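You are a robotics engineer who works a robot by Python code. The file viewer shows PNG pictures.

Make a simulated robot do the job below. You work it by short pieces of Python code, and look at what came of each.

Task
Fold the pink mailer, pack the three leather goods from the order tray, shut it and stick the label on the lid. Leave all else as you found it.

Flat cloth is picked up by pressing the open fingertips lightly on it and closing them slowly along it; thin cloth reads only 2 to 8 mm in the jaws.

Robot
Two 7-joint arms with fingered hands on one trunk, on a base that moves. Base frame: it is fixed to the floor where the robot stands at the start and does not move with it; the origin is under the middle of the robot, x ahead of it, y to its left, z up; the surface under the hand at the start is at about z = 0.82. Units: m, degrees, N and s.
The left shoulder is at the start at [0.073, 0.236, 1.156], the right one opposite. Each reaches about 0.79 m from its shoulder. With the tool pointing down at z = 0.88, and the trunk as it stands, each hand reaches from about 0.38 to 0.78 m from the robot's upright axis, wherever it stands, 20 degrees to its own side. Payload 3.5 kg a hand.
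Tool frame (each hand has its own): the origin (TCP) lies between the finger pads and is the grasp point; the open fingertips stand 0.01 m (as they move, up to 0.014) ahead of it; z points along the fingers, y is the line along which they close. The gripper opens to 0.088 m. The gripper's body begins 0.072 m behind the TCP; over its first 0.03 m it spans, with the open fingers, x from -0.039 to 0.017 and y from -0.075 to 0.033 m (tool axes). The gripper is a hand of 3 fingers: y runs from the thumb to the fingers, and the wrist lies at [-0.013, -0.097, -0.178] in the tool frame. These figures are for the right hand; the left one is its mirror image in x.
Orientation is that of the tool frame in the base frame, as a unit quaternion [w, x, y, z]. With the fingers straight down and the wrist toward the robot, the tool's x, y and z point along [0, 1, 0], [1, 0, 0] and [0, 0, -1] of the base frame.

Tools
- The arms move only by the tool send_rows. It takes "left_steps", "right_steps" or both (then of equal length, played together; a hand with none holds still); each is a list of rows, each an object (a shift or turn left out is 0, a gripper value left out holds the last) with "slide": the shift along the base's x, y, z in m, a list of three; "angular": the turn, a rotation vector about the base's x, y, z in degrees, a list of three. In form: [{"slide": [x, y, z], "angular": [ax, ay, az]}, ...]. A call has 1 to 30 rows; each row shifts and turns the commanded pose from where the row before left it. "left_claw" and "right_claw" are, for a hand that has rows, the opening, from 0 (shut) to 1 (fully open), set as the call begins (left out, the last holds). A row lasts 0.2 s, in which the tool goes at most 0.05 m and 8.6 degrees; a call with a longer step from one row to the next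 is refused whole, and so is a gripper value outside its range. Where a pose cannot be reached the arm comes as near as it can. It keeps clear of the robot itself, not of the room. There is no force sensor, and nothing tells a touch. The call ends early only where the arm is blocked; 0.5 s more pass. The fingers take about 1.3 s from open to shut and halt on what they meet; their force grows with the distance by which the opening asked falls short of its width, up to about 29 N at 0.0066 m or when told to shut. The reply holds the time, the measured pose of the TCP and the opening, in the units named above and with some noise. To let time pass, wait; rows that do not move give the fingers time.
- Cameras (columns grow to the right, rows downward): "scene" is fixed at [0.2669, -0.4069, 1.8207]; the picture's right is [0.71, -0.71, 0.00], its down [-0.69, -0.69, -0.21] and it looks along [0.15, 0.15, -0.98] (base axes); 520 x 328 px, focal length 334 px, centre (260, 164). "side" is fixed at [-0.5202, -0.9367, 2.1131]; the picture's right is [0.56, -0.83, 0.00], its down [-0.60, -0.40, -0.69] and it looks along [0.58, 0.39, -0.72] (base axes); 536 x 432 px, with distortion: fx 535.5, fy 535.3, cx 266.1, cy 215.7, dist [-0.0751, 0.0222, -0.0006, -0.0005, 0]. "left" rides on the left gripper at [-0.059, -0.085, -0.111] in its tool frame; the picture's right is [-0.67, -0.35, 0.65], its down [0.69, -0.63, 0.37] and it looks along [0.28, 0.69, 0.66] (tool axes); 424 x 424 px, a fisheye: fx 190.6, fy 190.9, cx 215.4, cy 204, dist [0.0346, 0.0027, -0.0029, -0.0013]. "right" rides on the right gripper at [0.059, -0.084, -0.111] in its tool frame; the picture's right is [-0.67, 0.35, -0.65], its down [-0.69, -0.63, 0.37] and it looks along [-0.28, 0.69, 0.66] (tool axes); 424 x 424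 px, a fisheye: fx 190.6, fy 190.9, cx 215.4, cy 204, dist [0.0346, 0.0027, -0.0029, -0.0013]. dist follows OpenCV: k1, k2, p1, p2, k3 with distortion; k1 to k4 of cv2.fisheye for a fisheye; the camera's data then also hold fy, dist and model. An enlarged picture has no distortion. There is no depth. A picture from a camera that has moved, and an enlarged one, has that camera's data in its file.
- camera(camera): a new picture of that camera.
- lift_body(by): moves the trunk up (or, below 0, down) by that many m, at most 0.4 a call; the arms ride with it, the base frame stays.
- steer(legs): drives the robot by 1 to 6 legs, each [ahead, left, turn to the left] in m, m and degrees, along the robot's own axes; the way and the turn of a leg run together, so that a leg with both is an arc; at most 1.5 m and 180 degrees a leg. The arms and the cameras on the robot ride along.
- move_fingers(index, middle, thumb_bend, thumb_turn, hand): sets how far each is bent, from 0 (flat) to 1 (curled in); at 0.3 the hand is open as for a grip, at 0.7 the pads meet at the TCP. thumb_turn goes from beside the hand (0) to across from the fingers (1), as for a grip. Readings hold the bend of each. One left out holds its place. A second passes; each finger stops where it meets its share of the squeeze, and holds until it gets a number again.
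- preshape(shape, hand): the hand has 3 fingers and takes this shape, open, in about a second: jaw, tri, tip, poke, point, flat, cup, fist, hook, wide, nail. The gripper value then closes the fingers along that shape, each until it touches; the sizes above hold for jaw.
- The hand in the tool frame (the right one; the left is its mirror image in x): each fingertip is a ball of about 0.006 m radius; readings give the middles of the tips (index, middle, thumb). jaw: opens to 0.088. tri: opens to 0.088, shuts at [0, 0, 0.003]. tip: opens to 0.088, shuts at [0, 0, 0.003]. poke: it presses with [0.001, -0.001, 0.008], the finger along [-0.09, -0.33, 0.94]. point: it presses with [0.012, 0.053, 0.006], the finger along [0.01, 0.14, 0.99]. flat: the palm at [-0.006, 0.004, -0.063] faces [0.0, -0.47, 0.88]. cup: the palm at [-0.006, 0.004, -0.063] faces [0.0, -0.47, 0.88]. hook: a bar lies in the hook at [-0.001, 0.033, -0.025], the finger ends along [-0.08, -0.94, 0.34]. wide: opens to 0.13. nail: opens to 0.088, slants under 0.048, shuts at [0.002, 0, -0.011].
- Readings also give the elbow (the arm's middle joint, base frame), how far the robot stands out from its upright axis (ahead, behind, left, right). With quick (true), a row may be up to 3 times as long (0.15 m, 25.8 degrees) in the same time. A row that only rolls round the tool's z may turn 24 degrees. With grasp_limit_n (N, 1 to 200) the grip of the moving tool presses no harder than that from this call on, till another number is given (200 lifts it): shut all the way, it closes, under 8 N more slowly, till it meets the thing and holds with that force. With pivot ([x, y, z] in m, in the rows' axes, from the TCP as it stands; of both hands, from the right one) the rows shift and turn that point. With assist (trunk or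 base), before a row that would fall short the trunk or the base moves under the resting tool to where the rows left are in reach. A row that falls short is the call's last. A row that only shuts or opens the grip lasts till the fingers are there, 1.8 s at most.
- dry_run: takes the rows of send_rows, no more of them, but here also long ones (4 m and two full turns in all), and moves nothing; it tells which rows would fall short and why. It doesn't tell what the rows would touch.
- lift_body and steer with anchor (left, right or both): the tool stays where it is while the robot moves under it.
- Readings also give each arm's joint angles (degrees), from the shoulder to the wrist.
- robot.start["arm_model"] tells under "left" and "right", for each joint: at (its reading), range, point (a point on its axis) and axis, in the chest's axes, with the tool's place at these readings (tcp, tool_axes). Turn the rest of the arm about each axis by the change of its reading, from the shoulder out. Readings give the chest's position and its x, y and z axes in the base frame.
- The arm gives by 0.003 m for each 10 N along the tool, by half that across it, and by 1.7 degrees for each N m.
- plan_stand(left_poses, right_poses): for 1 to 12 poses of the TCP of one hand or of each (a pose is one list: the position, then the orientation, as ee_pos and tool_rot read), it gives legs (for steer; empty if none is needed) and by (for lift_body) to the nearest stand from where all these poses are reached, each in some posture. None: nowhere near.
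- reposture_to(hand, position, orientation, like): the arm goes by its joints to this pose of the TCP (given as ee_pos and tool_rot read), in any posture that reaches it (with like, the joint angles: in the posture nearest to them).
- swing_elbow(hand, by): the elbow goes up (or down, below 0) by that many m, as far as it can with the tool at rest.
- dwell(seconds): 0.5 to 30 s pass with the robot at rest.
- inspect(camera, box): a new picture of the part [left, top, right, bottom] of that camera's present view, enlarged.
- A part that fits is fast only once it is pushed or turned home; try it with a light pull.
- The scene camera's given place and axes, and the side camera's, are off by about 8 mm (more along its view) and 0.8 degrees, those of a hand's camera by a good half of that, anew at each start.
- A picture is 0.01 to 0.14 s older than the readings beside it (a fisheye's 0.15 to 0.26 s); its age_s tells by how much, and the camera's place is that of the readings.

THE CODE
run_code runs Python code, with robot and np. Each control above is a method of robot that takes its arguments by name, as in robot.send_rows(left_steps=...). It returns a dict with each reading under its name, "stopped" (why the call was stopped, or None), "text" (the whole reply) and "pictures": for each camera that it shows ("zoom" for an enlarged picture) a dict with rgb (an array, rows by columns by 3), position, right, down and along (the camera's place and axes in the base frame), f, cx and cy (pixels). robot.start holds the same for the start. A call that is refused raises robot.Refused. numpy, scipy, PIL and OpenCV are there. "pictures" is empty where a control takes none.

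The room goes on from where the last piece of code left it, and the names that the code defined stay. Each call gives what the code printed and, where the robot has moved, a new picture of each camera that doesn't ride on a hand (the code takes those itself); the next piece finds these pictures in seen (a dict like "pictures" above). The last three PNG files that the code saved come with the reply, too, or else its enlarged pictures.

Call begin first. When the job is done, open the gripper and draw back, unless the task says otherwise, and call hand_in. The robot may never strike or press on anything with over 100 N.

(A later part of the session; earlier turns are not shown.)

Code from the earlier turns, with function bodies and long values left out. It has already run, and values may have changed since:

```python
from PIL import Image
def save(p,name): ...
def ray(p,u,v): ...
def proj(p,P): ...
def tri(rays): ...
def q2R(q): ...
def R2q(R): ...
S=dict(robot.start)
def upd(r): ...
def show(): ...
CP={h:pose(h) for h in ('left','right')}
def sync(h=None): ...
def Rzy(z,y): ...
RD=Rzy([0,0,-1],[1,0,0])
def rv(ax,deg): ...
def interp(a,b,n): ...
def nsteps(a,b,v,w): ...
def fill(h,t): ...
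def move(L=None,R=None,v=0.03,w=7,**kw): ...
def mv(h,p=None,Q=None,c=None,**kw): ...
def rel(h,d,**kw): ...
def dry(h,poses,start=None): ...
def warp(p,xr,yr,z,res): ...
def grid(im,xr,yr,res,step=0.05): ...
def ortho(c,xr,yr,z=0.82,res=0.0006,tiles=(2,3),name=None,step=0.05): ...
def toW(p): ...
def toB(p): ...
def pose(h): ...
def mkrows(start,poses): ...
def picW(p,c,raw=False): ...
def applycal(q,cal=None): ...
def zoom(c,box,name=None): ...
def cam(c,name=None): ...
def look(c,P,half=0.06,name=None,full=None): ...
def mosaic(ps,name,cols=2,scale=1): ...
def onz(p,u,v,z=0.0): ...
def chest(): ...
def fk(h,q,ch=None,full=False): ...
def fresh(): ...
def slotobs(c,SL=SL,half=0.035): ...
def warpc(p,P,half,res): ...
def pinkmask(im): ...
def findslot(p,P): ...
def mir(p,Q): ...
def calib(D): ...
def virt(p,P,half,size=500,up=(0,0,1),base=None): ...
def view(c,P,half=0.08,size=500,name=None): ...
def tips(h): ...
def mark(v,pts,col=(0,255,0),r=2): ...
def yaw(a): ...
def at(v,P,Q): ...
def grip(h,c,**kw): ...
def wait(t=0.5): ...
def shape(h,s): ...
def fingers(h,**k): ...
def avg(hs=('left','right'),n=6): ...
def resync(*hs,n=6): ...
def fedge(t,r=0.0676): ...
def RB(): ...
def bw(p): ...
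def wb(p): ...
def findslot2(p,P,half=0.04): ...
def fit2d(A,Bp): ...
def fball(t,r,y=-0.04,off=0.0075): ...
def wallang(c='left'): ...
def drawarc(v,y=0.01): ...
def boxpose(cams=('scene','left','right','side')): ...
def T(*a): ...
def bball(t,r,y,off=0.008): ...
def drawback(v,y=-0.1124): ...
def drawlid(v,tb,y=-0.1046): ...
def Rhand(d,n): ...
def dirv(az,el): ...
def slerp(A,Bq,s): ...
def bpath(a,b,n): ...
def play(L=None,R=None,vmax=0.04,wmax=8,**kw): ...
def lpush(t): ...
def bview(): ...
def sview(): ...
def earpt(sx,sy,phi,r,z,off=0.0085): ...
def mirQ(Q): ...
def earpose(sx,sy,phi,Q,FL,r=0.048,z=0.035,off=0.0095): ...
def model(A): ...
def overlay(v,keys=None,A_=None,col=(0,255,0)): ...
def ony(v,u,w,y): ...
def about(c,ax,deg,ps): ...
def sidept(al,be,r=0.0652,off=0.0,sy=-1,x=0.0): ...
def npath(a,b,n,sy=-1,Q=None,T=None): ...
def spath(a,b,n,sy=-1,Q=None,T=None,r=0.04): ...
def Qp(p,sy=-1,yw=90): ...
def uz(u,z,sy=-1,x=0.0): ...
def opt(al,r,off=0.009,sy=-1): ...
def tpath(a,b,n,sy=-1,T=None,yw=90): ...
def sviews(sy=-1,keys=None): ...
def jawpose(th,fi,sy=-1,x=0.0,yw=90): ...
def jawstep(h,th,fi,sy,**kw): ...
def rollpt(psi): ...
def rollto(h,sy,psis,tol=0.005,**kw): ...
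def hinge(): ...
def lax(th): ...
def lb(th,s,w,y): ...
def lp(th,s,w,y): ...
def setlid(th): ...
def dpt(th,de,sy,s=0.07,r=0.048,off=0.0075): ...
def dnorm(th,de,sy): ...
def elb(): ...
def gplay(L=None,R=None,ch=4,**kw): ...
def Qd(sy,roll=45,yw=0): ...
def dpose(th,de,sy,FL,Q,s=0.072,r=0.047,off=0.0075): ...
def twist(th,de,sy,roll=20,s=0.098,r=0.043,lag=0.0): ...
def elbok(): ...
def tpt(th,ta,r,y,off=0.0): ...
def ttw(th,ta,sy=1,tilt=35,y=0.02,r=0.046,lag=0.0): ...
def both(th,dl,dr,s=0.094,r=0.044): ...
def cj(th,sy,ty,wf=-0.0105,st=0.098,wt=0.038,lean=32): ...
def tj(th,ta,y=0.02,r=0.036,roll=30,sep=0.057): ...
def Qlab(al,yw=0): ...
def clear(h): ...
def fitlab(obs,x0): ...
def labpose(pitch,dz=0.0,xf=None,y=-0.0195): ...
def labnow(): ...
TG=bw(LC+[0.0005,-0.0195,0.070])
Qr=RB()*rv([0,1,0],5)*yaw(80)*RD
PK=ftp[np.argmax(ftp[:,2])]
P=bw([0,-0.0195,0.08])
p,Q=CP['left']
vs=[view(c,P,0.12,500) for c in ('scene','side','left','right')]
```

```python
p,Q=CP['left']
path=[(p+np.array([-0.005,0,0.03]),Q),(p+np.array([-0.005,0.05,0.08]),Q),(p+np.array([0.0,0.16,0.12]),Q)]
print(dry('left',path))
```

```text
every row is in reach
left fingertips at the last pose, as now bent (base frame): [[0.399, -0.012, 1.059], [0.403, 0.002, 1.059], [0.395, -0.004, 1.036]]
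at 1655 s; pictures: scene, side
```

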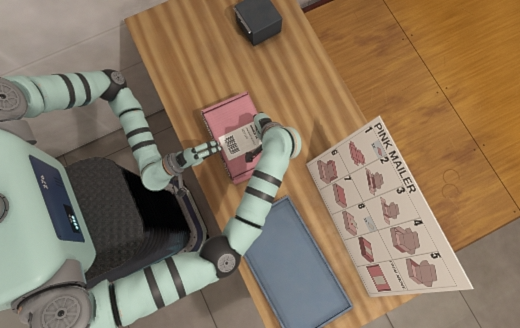

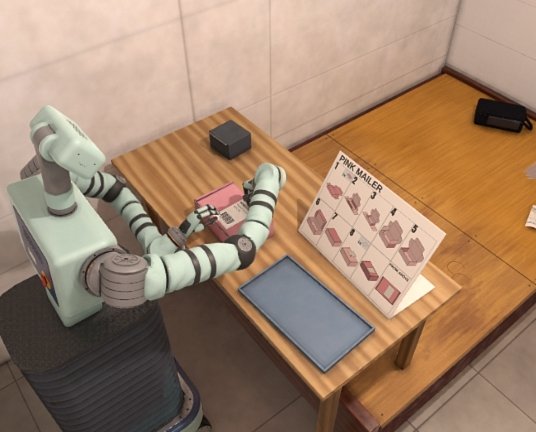

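```python
gplay(L=path,ch=1,vmax=0.025)
print(elb())
def press(x,y,zc=0.073,hold=1.0):
    play(R=[at(PK,bw([x,y,0.088]),Qr)],quiet=True,vmax=0.02)
    play(R=[at(PK,bw([x,y,z]),Qr) for z in (0.083,0.079,0.077,(0.077+zc)/2,zc)],quiet=True)
    wait(hold)
    t=tips('right')[0]; print('press',x,y,'cmd z',zc,'tip',wb(t))
    play(R=[at(PK,bw([x,y,z]),Qr) for z in (0.078,0.083,0.088)],quiet=True)
play(R=[at(PK,bw([0.052,-0.0195,z]),Qr) for z in (0.080,0.085,0.088)],quiet=True)
print('free',wb(tips('right')[0]))
press(0.04,-0.0195,0.072)
press(0.0,-0.0195,0.071,2.0)
vs=[view(c,P,0.12,500) for c in ('scene','side','left','right')]
for v in vs[:2]: mark(v,TG)
mosaic(vs,'a.png'); show()
```

```text
left at [-0.0822  0.0707  0.2288] err mm [0.5 3.3 1.3] deg [-0.  -0.  -0.1] w 0.0098
{'left': array([-0.316,  0.374,  0.233]), 'right': array([-0.184, -0.357,  0.253])}
free [ 0.051  -0.0228  0.0884]
press 0.04 -0.0195 cmd z 0.072 tip [ 0.0392 -0.0207  0.0758]
press 0.0 -0.0195 cmd z 0.071 tip [ 0.0003 -0.0205  0.0759]
left [-0.0819  0.0706  0.2285] x [0.04 1.   0.04] y [ 0.23 -0.05  0.97] z [ 0.97 -0.03 -0.23] w 0.0098 jaw 
   j [47.2, 64.1, -74.5, 140.3, -28.5, -106.2, 130.4] elb [0.2708, 0.3584, 1.0527]
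right [-0.0055 -0.0908  0.0918] x [-0.98  0.19  0.08] y [ 0.19  0.98 -0.02] z [-0.09  0.   -1.  ] w 0.0 poke 
   j [70.9, 29.4, -51.3, 76.1, 108.7, -80.2, -4.3] elb [0.1425, -0.4136, 1.0606]
t 1669.7 stopped None base [-0.0892, -0.0204, -18.8] chest [-0.0795, -0.0235, 1.1577]
at 1670 s; pictures: scene, side, a.png
```

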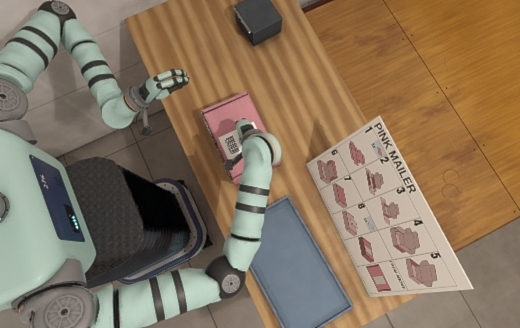

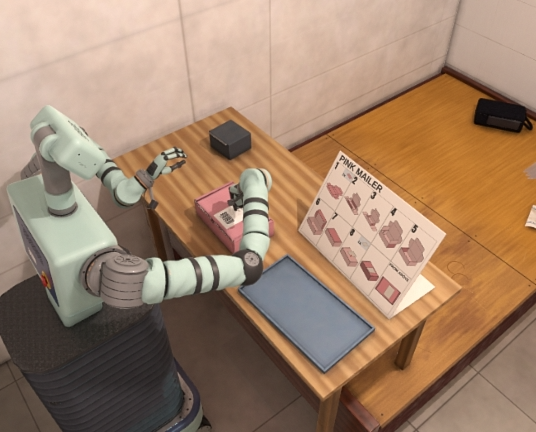

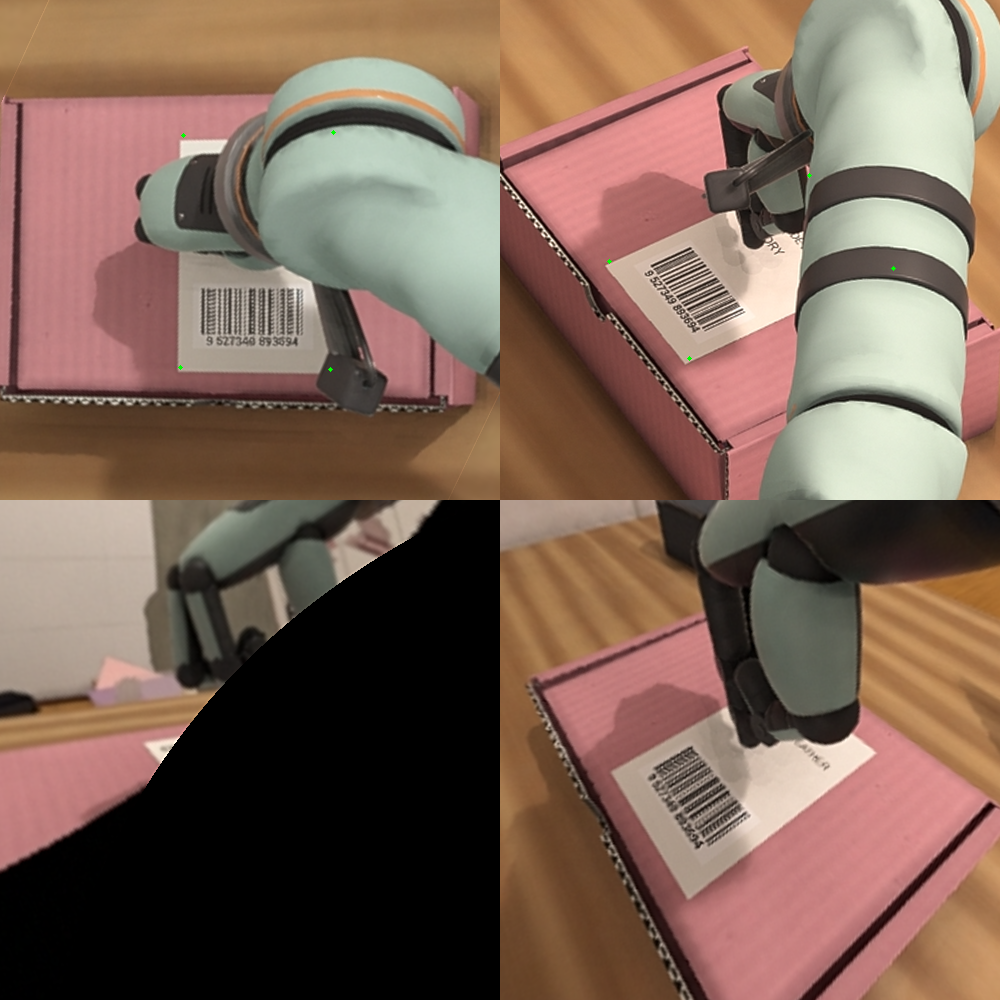

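```python
cy=-0.0195
for (x,y,z) in [(-0.04,cy,0.0705),(-0.044,cy+0.026,0.071),(0.0,cy+0.026,0.0715),(0.044,cy+0.026,0.0725),(0.044,cy-0.025,0.0725),(0.0,cy-0.025,0.0715),(-0.044,cy-0.025,0.071)]:
    press(x,y,z,0.8)
play(R=[at(PK,bw([-0.044,cy-0.025,0.13]),Qr)],quiet=True)
vs=[view(c,P,0.14,500) for c in ('scene','side','right')]
for v in vs[:2]: mark(v,TG)
mosaic(vs,'a.png'); show()
```

```text
press -0.04 -0.0195 cmd z 0.0705 tip [-0.04   -0.0208  0.075 ]
press -0.044 0.006499999999999999 cmd z 0.071 tip [-0.0443  0.0052  0.0749]
press 0.0 0.006499999999999999 cmd z 0.0715 tip [0.0008 0.0066 0.0755]
press 0.044 0.006499999999999999 cmd z 0.0725 tip [0.0437 0.0044 0.0765]
press 0.044 -0.0445 cmd z 0.0725 tip [ 0.0455 -0.0458  0.0772]
press 0.0 -0.0445 cmd z 0.0715 tip [-0.     -0.0449  0.0755]
press -0.044 -0.0445 cmd z 0.071 tip [-0.0444 -0.0453  0.074 ]
left [-0.0818  0.0703  0.2285] x [0.04 1.   0.04] y [ 0.23 -0.05  0.97] z [ 0.97 -0.03 -0.23] w 0.0098 jaw 
   j [47.1, 64.0, -74.6, 140.2, -28.6, -106.2, 130.5] elb [0.2714, 0.3576, 1.052]
right [-0.0515 -0.1153  0.1316] x [-0.98  0.19  0.09] y [ 0.19  0.98 -0.01] z [-0.09  0.   -1.  ] w 0.0 poke 
   j [70.4, 39.2, -51.1, 93.8, 111.2, -81.5, 6.5] elb [0.1155, -0.4595, 1.0799]
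t 1700.5 stopped None base [-0.0892, -0.0204, -18.8] chest [-0.08, -0.0238, 1.1574]
at 1701 s; pictures: scene, side, a.png
```

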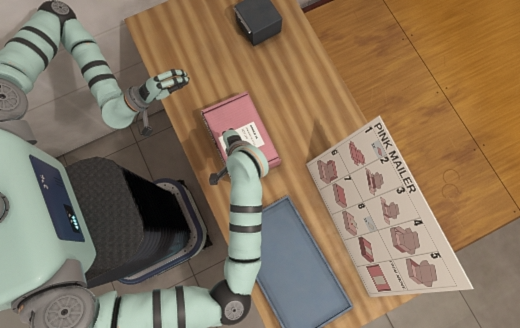

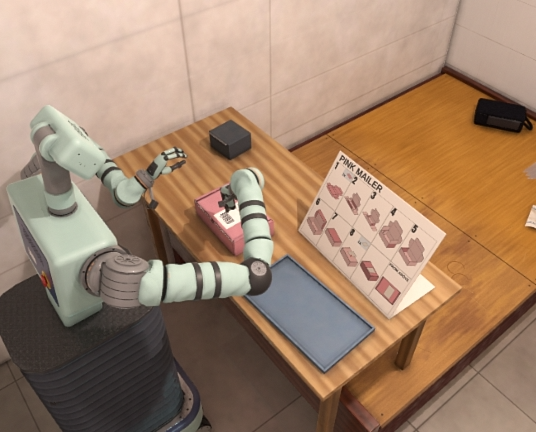

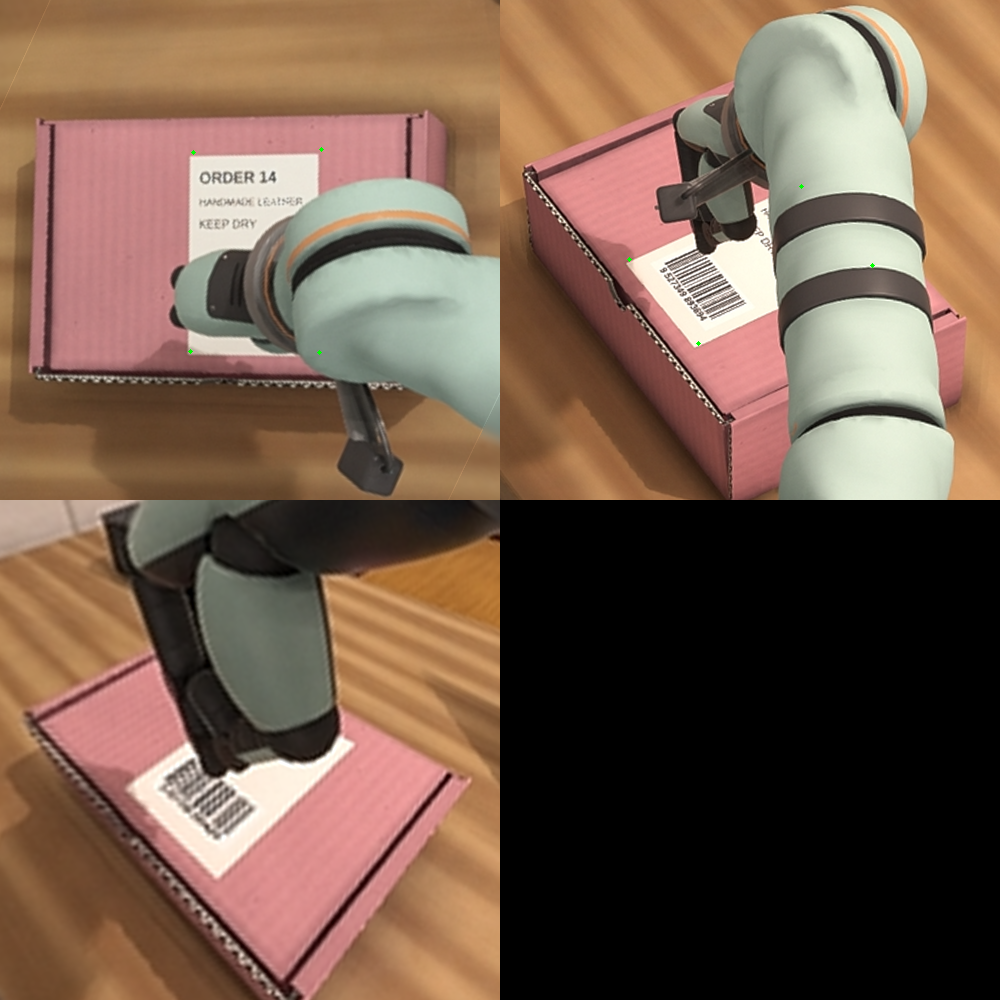

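```python
play(R=[at(PK,bw([0.03,cy-0.02,0.10]),Qr),at(PK,bw([0.03,cy-0.02,0.085]),Qr)],quiet=True,vmax=0.025)
v0=view('side',bw([-0.04,-0.02,0.07]),0.09,500); s0=view('scene',bw([-0.02,-0.0,0.07]),0.14,500)
play(R=[at(PK,bw([0.03,cy-0.02,z]),Qr) for z in (0.080,0.077,0.0755)],quiet=True)
print(wb(tips('right')[0]))
play(R=[at(PK,bw([0.03,cy-0.02+0.002*k,0.0755]),Qr) for k in range(1,6)],quiet=True)
print(wb(tips('right')[0]))
play(R=[at(PK,bw([0.03,cy-0.01,z]),Qr) for z in (0.080,0.085)]+[at(PK,bw([0.03,cy-0.02,0.085]),Qr)],quiet=True)
v1=view('side',bw([-0.04,-0.02,0.07]),0.09,500); s1=view('scene',bw([-0.02,-0.0,0.07]),0.14,500)
for v in (v0,v1,s0,s1): mark(v,TG)
mosaic([v0,v1,s0,s1],'a.png')
r=robot.inspect(camera='side',box=[290,140,460,325]); Image.fromarray(r['pictures']['zoom']['rgb']).save('b.png')
```

```text
[ 0.0305 -0.0411  0.0769]
[ 0.0324 -0.0306  0.0768]
at 1705 s; pictures: scene, side, a.png, b.png
```

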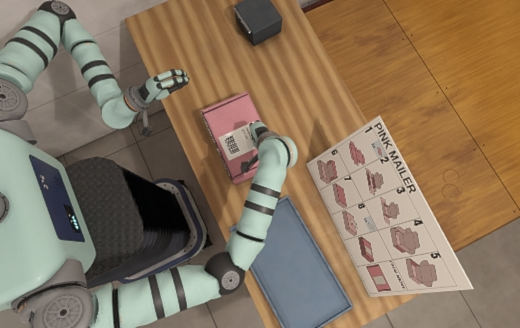

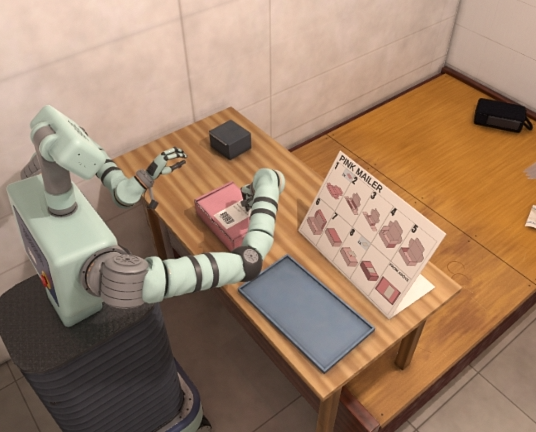

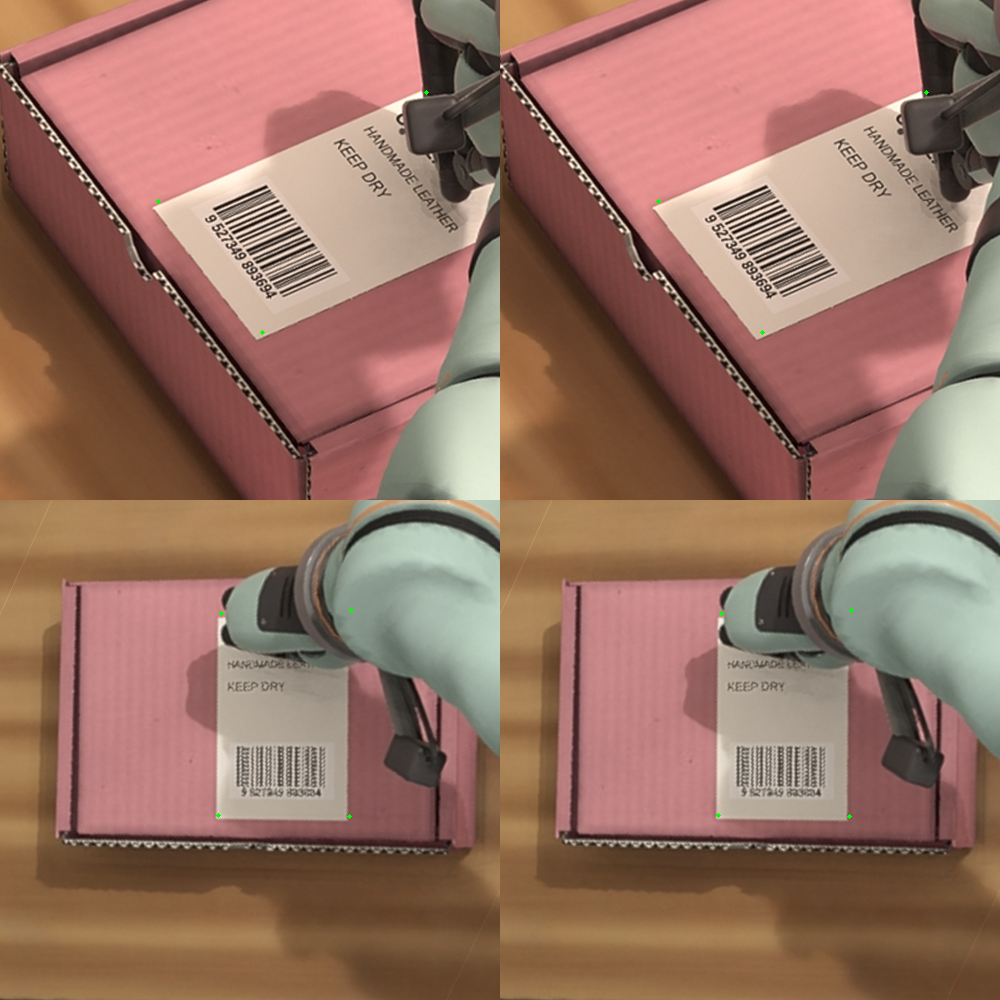

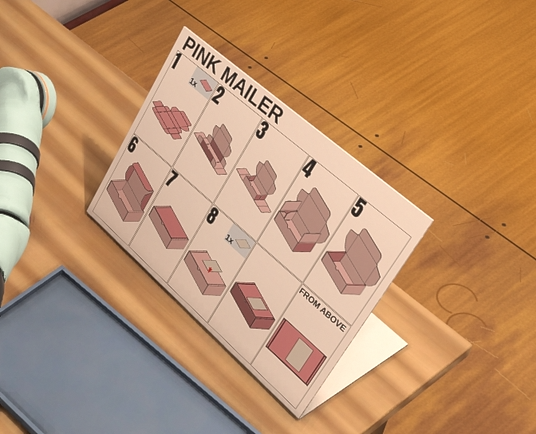

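```python
play(R=[at(PK,bw([0.03,cy-0.02,z]),Qr) for z in (0.080,0.077,0.075,0.0735)],quiet=True)
print(wb(tips('right')[0]))
play(R=[at(PK,bw([0.03,cy-0.02+0.002*k,0.0735]),Qr) for k in range(1,7)],quiet=True)
print(wb(tips('right')[0]))
play(R=[at(PK,bw([0.03,cy-0.008,z]),Qr) for z in (0.078,0.085)]+[at(PK,bw([0.03,cy-0.02,0.085]),Qr)],quiet=True)
v1=view('side',bw([-0.04,-0.02,0.07]),0.09,500); s1=view('scene',bw([-0.02,-0.0,0.07]),0.14,500)
for v in (v1,s1): mark(v,TG)
mosaic([v0,v1,s0,s1],'a.png')
```

```text
[ 0.0309 -0.0411  0.0756]
[ 0.0296 -0.0326  0.0756]
at 1709 s; pictures: scene, side, a.png
```

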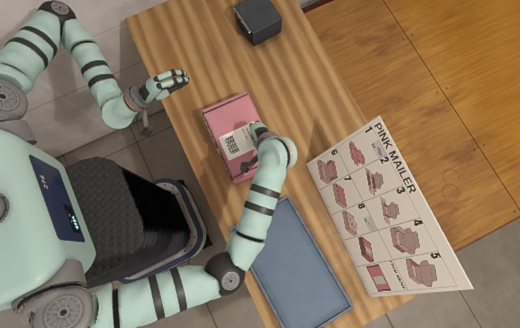

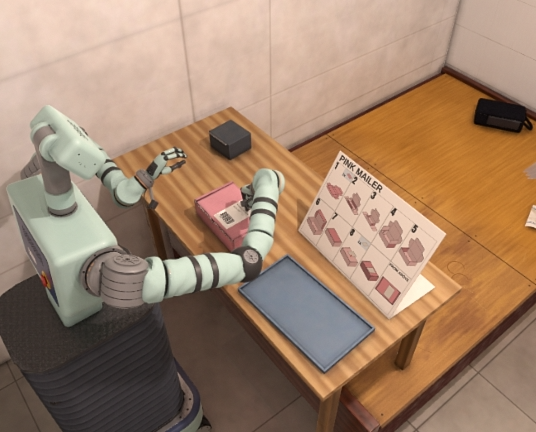

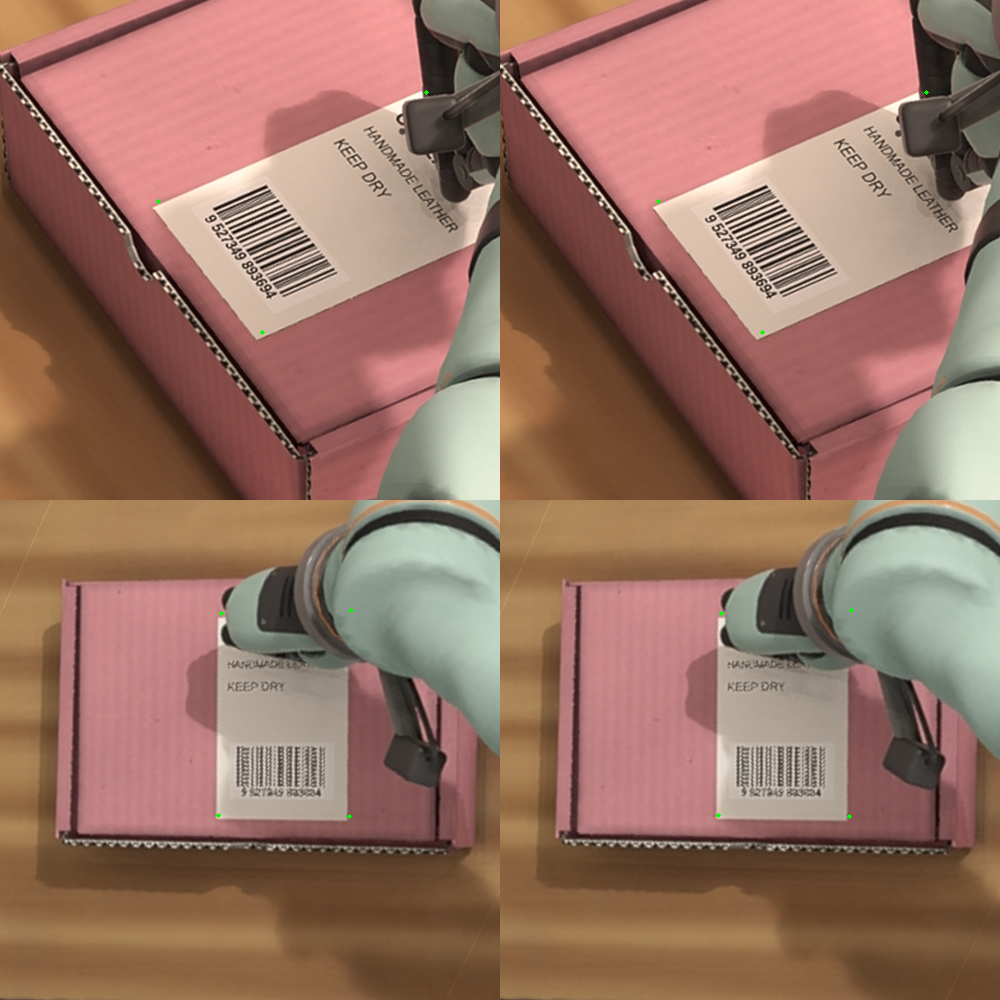

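```python
play(R=[at(PK,bw([0.02,cy-0.02,0.13]),Qr),at(PK,bw([-0.06,cy-0.06,0.2]),Qr)],quiet=True,vmax=0.025)
print(elb())
st=robot.start['pictures']; print(st.keys(), {k:(v.shape if hasattr(v,'shape') else v) for k,v in st['scene'].items()})
a=cam('scene'); b=cam('side')
mosaic([st['scene']['rgb'],a['rgb']],'a.png',cols=1,scale=2)
mosaic([st['side']['rgb'][80:380,90:490],b['rgb'][80:380,90:490]],'b.png',cols=1,scale=2.5)
```

```text
{'left': array([-0.315,  0.373,  0.232]), 'right': array([-0.206, -0.481,  0.301])}
dict_keys(['scene', 'right', 'left', 'side']) {'position': (3,), 'right': (3,), 'down': (3,), 'along': (3,), 'f': 334.4, 'cx': 260.0, 'cy': 164.0, 'age_s': 0.096, 'rgb': (328, 520, 3)}
at 1711 s; pictures: scene, side, a.png, b.png
```

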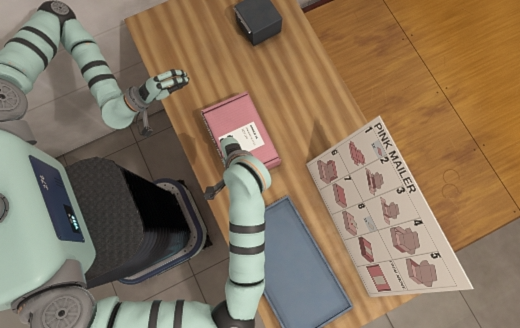

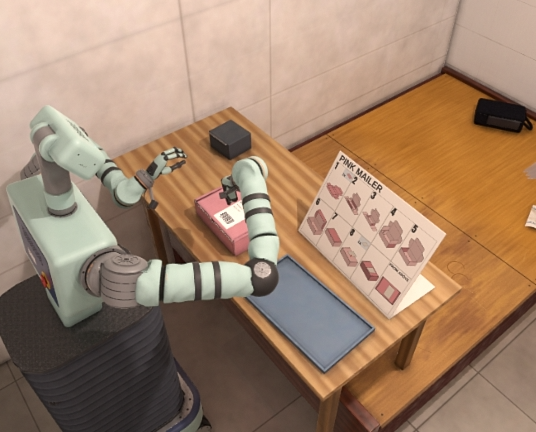

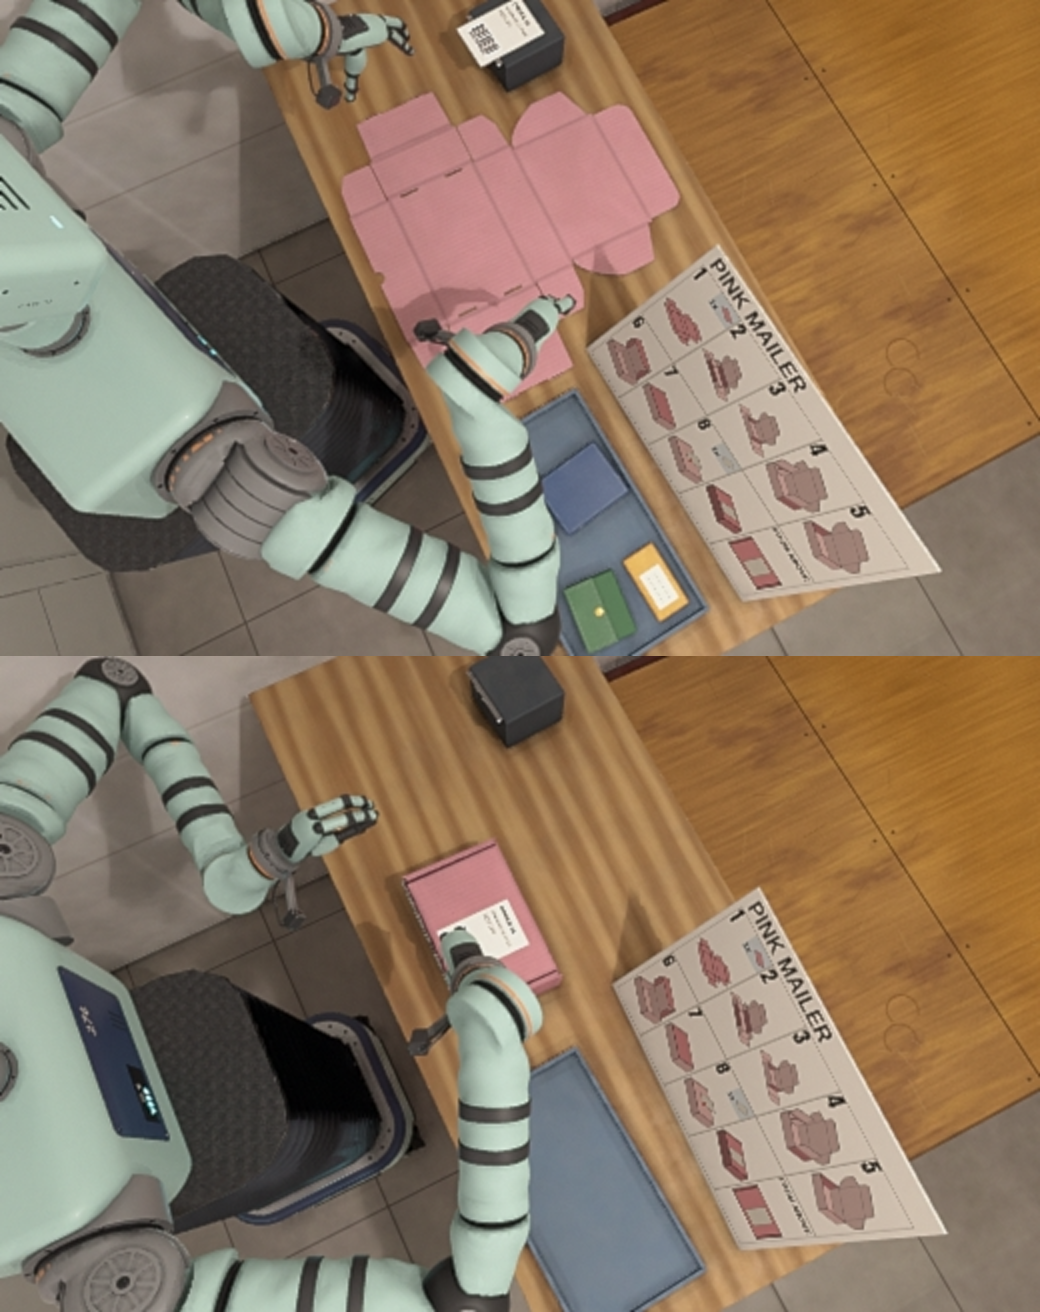

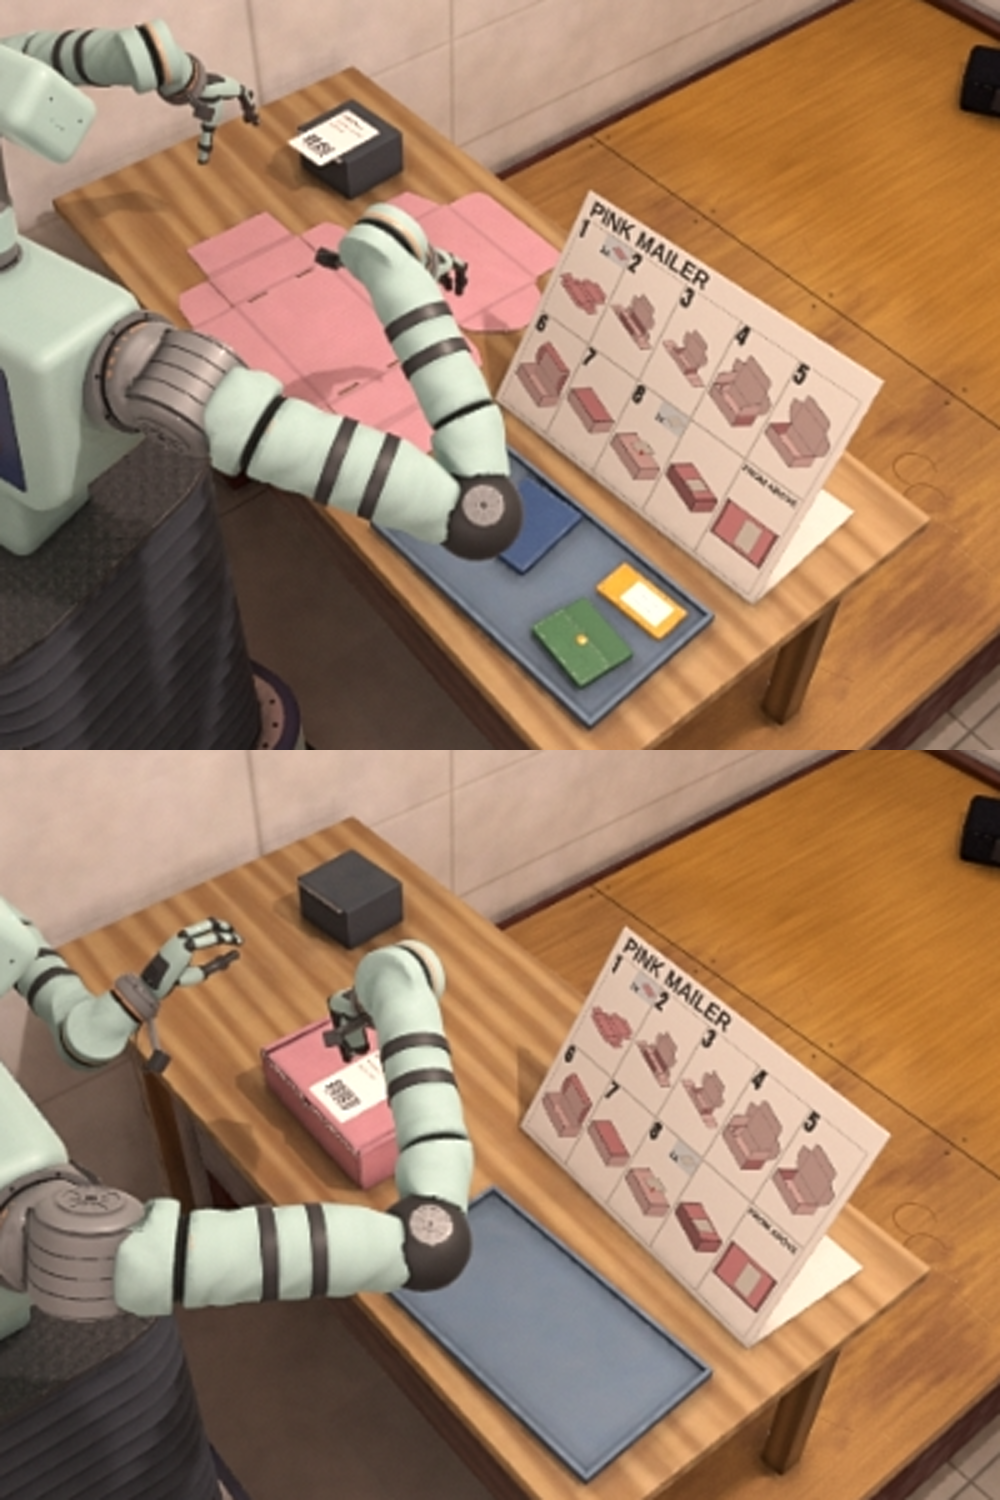

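```python
def Cc(sc,sd,now):
    return T((a,sc[0]/2-0.25,(sc[1]-656*now)/2-0.25),(b,sd[0]/2.5+90-0.3,(sd[1]-750*now)/2.5+80-0.3))
C0={k:Cc(*v,0) for k,v in dict(BL=((587,347),(496,393)),TL=((718,246),(589,191)),TR=((941,572),(884,381)),BR=((744,600),(754,602))).items()}
C1={k:Cc(*v,1) for k,v in dict(BL=((612,984),(520,1126)),TL=((759,888),(626,927)),TR=((946,1233),(890,1135)),BR=((739,1249),(749,1346))).items()}
for k in C0: print(k,C0[k],C1[k],np.linalg.norm(C0[k][0]-C1[k][0]).round(3))
print('base rear right', onz(b,852/2.5+90,512/2.5+80,0.003), onz(b,862/2.5+90,(1267-750)/2.5+80,0.003))
for h in ('left','right'): print(h,CP[h][0])
print(Qr.as_matrix().round(2))
```

```text
BL (array([ 0.0923, -0.2335,  0.0155]), array([1.6, 1.6])) (array([ 0.1416, -0.2229,  0.0053]), array([1.6, 1.6])) 0.052
TL (array([ 0.2377, -0.2248,  0.2692]), array([0.3, 0.3])) (array([ 0.2905, -0.2313,  0.2678]), array([1.6, 1.6])) 0.053
TR (array([ 0.2748, -0.6402,  0.2638]), array([3.2, 3.2])) (array([ 0.2772, -0.6472,  0.2622]), array([2.9, 2.9])) 0.007
BR (array([ 0.1278, -0.6512,  0.0025]), array([2.8, 2.8])) (array([ 0.1277, -0.6412,  0.0021]), array([4.6, 4.6])) 0.01
base rear right [ 0.3157 -0.6391  0.003 ] [ 0.3195 -0.6515  0.003 ]
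left [-0.0827  0.0673  0.2275]
right [-0.0662 -0.1504  0.2029]
[[-0.98  0.19 -0.09]
 [ 0.19  0.98  0.  ]
 [ 0.09 -0.02 -1.  ]]
at 1711 s; pictures: none, as the robot has not moved
```

```python
from scipy.spatial.transform import Rotation as Rot
BLc,TLc,BRc=C1['BL'][0].copy(),C1['TL'][0].copy(),C1['BR'][0].copy(); BLc[2]=0.004;BRc[2]=0.004
eu=(TLc-BLc)/np.linalg.norm(TLc-BLc); ew=BRc-BLc; ew-=eu*(ew@eu); ew/=np.linalg.norm(ew); en=np.cross(eu,ew)  # en: into the back
print(eu,ew,en)
def Qc(turn=15):
    y=en.copy(); z=ew.copy(); Q=Rot.from_matrix(np.c_[np.cross(y,z),y,z])
    return Rot.from_rotvec(eu*np.radians(turn))*Q
for turn in (0,15,25):
    Q=Qc(turn); Pg=BLc+eu*0.125+ew*0.018
    print(turn,Pg,Q.as_matrix().T.round(2).tolist(),'wrist',Pg+Q.apply([0.013,-0.097,-0.178]))
    mid=(np.array([0.0,0.08,0.23]),slerp(CP['left'][1],Q,0.5) if False else Q)
    path=interp(CP['left'],(Pg-ew*0.12+np.array([-0.1,0,0.1]),Q),8)+[(Pg-ew*0.06,Q),(Pg,Q)]
    print(dry('left',path))
print(robot.start['text'][:200]); print({k:S[k] for k in S if 'stand' in k or 'out' in k or 'ahead' in k})
```

```text
[ 0.4911 -0.0276  0.8707] [-0.0388 -0.9992 -0.0098] [ 0.8703 -0.0289 -0.4918]
0 [ 0.2023 -0.2443  0.1127] [[-0.49, 0.03, -0.87], [0.87, -0.03, -0.49], [-0.04, -1.0, -0.01]] wrist [ 0.1184 -0.0633  0.1508]
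left hand would fall short: row 9, 10 (row 9: the arm is stretched; short by 0.051 m and 0.0 degrees; the last pose is in reach with the trunk moved by -0.2 m; with assist the robot looks for a place from which the rows are in reach)
left fingertips at the last pose, as now bent (base frame): [[0.575, -0.399, 0.932], [0.568, -0.396, 0.92], [0.554, -0.39, 0.94]]
15 [ 0.2023 -0.2443  0.1127] [[-0.49, 0.03, -0.87], [0.85, 0.23, -0.47], [0.19, -0.97, -0.14]] wrist [ 0.08   -0.0932  0.1715]
left hand would fall short: row 9, 10 (row 9: the arm is stretched; short by 0.012 m and 0.0 degrees; the last pose is in reach with the trunk moved by -0.15 m; with assist the robot looks for a place from which the rows are in reach)
left fingertips at the last pose, as now bent (base frame): [[0.577, -0.397, 0.932], [0.57, -0.393, 0.92], [0.554, -0.394, 0.939]]
25 [ 0.2023 -0.2443  0.1127] [[-0.49, 0.03, -0.87], [0.81, 0.4, -0.44], [0.33, -0.92, -0.22]] wrist [ 0.0586 -0.119   0.1827]
left hand would fall short: row 10 (row 10: the arm is stretched; short by 0.039 m and 0.0 degrees; the last pose is in reach with the trunk moved by -0.1 m; with assist the robot looks for a place from which the rows are in reach)
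left fingertips at the last pose, as now bent (base frame): [[0.578, -0.395, 0.932], [0.57, -0.391, 0.92], [0.554, -0.396, 0.938]]
time: 0.0
left_ee_pos: [0.4887, 0.0834, 1.0432]
left_tool_rot: [-0.001, 0.708, 0.707, 0.0]
left_gripper_width: 0.0878
left_shape: jaw
left_bend: [0.3, 0.3, 0.3, 0.97]
left_fingertips: [[-0.0063, 0.048
{'stands out': [0.536, 0.26, 0.538, 0.454], "right joints allow a turn about the tool's z of": [160.0, -60.0], "left joints allow a turn about the tool's z of": [90.0, -110.0], 'right hand out of reach, approached as far as the arm can': "row 2 (row 2: the arm would meet the robot's body; short by 0.003 m and 0.0 degrees)", 'left hand out of reach, approached as far as the arm can': 'row 2 (row 2: joint 3, 7 at its end (1 is at the shoulder); short by 0.013 m and 5.0 degrees)'}
at 1711 s; pictures: scene, side
```

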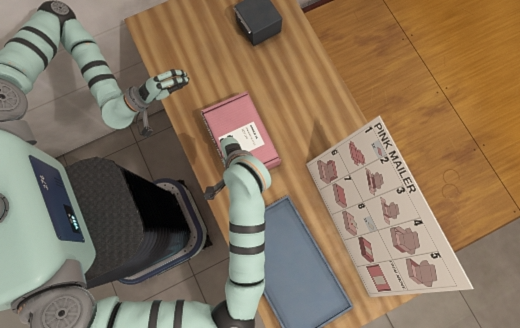

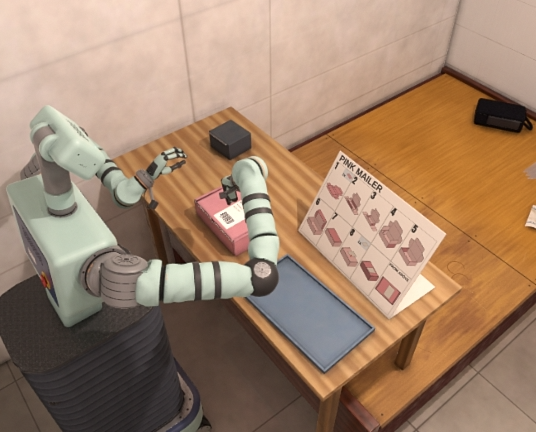

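```python
pr=interp(CP['right'],(np.array([-0.11,-0.36,0.22]),yaw(30)*RD),8)
print(dry('right',pr))
gplay(R=pr,ch=2,vmax=0.025)
print(elb(),clear('left'),clear('right'))
show()
```

```text
every row is in reach
right fingertips at the last pose, as now bent (base frame): [[0.23, -0.401, 1.037], [0.229, -0.411, 1.078], [0.227, -0.399, 1.073]]
right at [-0.1101 -0.3583  0.2209] err mm [-0.1  1.7  0.9] deg [0.3 0.1 0.1] w 0.0
{'left': array([-0.316,  0.374,  0.234]), 'right': array([-0.389, -0.624,  0.392])} 0.1644922982925311 0.3369899031025502
left [-0.0818  0.0703  0.2287] x [0.04 1.   0.04] y [ 0.23 -0.05  0.97] z [ 0.97 -0.03 -0.23] w 0.0098 jaw 
   j [47.2, 64.0, -74.6, 140.0, -28.5, -106.1, 130.5] elb [0.2708, 0.3585, 1.0542]
right [-0.1101 -0.3583  0.2209] x [-0.5   0.86  0.01] y [0.86 0.5  0.  ] z [-0.    0.01 -1.  ] w 0.0 poke 
   j [53.7, 95.6, -35.4, 130.0, 105.4, -66.3, 43.8] elb [-0.1186, -0.5638, 1.2117]
t 1716.6 stopped None base [-0.0892, -0.0204, -18.8] chest [-0.0822, -0.0239, 1.1569]
at 1717 s; pictures: scene, side
```

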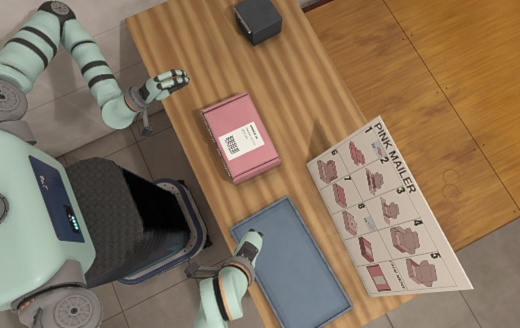

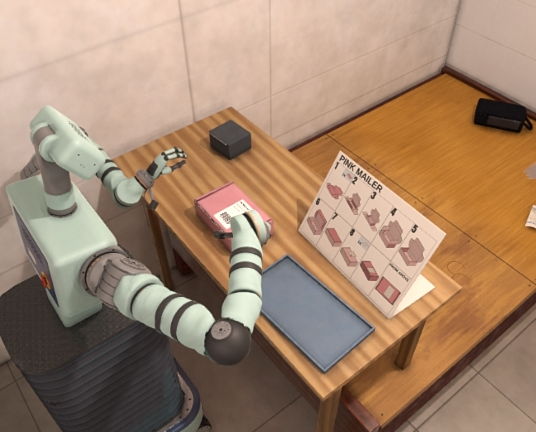

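```python
r=upd(robot.steer(legs=[[0.075,-0.05,0]])); print(r['stopped'])
wait(0.5); resync('left','right')
show(); print(elb())
for turn in (0,12):
    Q=Qc(turn); Pg=BLc+eu*0.125+ew*0.018
    path=interp(CP['left'],(Pg-ew*0.12+np.array([-0.06,0,0.08]),Q),8)+[(Pg-ew*0.06,Q),(Pg,Q)]
    print(dry('left',path))
```

```text
None
left resync mm [ 75.1 -48.    1.3] sd [0.2 0.2 0.1]
right resync mm [ 75.6 -49.    1.1] sd [0.4 0.4 0. ]
left [-0.0075  0.0194  0.2288] x [0.04 1.   0.04] y [ 0.23 -0.04  0.97] z [ 0.97 -0.03 -0.23] w 0.0098 jaw 
   j [47.0, 63.9, -74.6, 139.9, -28.9, -106.3, 130.7] elb [0.3239, 0.2862, 1.0519]
right [-0.0342 -0.4089  0.221 ] x [-0.5   0.86  0.01] y [0.86 0.5  0.  ] z [-0.    0.01 -1.  ] w 0.0 poke 
   j [53.8, 95.5, -35.4, 129.9, 105.4, -66.4, 43.9] elb [-0.0627, -0.6371, 1.2071]
t 1721.8 stopped None base [-0.0372, -0.0908, -18.5] chest [-0.0269, -0.0964, 1.1573]
{'left': array([-0.242,  0.323,  0.232]), 'right': array([-0.312, -0.676,  0.387])}
every row is in reach
left fingertips at the last pose, as now bent (base frame): [[0.573, -0.401, 0.931], [0.566, -0.397, 0.92], [0.552, -0.392, 0.939]]
every row is in reach
left fingertips at the last pose, as now bent (base frame): [[0.575, -0.399, 0.931], [0.567, -0.395, 0.919], [0.552, -0.394, 0.938]]
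at 1722 s; pictures: scene, side
```

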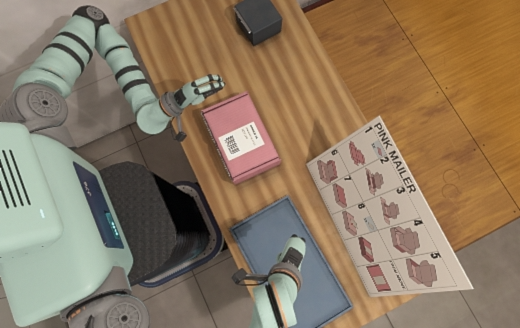

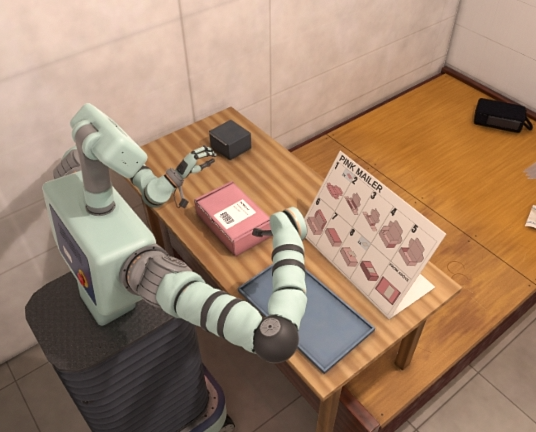

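```python
Qk=Qc(10); Pg=BLc+eu*0.135+ew*0.016
pre=(Pg-ew*0.12+np.array([-0.05,0,0.09]),Qk)
path=interp(CP['left'],pre,10)
for p_,Q_ in path[::2]: print(p_, 'wrist',p_+Q_.apply([0.013,-0.097,-0.178]),'cam',p_+Q_.apply([-0.059,-0.085,-0.111]))
gplay(L=path,ch=2,vmax=0.025,lc=0.5)
show(); print(elb())
```

```text
[0.0093 0.0051 0.2272] wrist [-0.1898  0.0312  0.1969] cam [-0.1293 -0.0472  0.1945]
[ 0.0433 -0.0233  0.224 ] wrist [-0.1545  0.0213  0.2373] cam [-0.1018 -0.0622  0.2457]
[ 0.0772 -0.0517  0.2207] wrist [-0.1058  0.0232  0.2676] cam [-0.0579 -0.0608  0.2893]
[ 0.1111 -0.0801  0.2175] wrist [-0.0464  0.0311  0.2813] cam [ 0.0006 -0.0486  0.3166]
[ 0.145  -0.1085  0.2142] wrist [0.0187 0.0384 0.2753] cam [ 0.069  -0.0332  0.3218]
left at [ 0.1628 -0.1198  0.2119] err mm [ 0.8  2.9 -0.7] deg [ 0.   0.2 -0.1] w 0.0431
left [ 0.1628 -0.1198  0.2119] x [-0.49  0.03 -0.87] y [ 0.86  0.14 -0.49] z [ 0.11 -0.99 -0.1 ] w 0.0431 jaw 
   j [71.1, 51.9, -63.5, 90.8, 76.5, -21.8, 125.0] elb [0.3892, 0.1864, 1.1076]
right [-0.0339 -0.4091  0.2209] x [-0.5   0.86  0.01] y [0.86 0.5  0.  ] z [-0.    0.01 -1.  ] w 0.0 poke 
   j [53.6, 95.6, -35.5, 130.1, 105.2, -66.2, 43.9] elb [-0.0657, -0.6368, 1.213]
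t 1728.8 stopped None base [-0.0372, -0.0908, -18.5] chest [-0.0262, -0.0961, 1.1577]
{'left': array([-0.148,  0.249,  0.288]), 'right': array([-0.315, -0.677,  0.393])}
at 1729 s; pictures: scene, side
```

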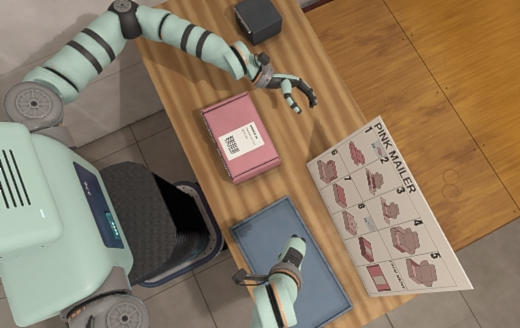

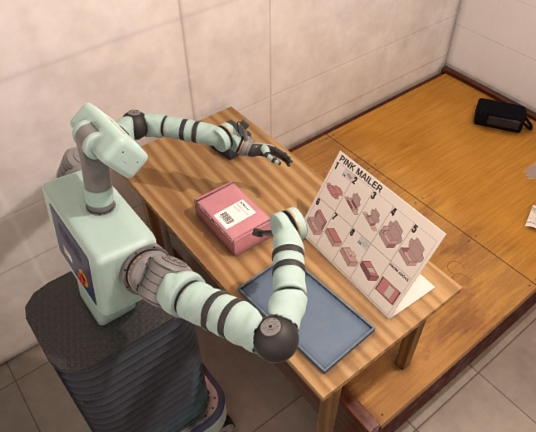

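```python
gplay(L=interp(CP['left'],(Pg-ew*0.055,Qk),5),ch=2,vmax=0.025)
print(elb()); p_,Q_=pose('left'); print('wrist',p_+Q_.apply([0.013,-0.097,-0.178]))
edge=[BLc+eu*s for s in np.linspace(0,0.3,11)]
vs=[view(c,Pg,0.14,500) for c in ('scene','side','left','right')]
for v in vs: mark(v,edge); mark(v,tips('left'),(255,0,0))
mosaic(vs,'a.png')
```

```text
left at [ 0.209  -0.1852  0.1233] err mm [-0.5  2.5  1.4] deg [ 0.   0.  -0.1] w 0.0431
{'left': array([-0.119,  0.155,  0.244]), 'right': array([-0.315, -0.677,  0.393])}
wrist [ 0.0992 -0.0226  0.1759]
at 1732 s; pictures: scene, side, a.png
```

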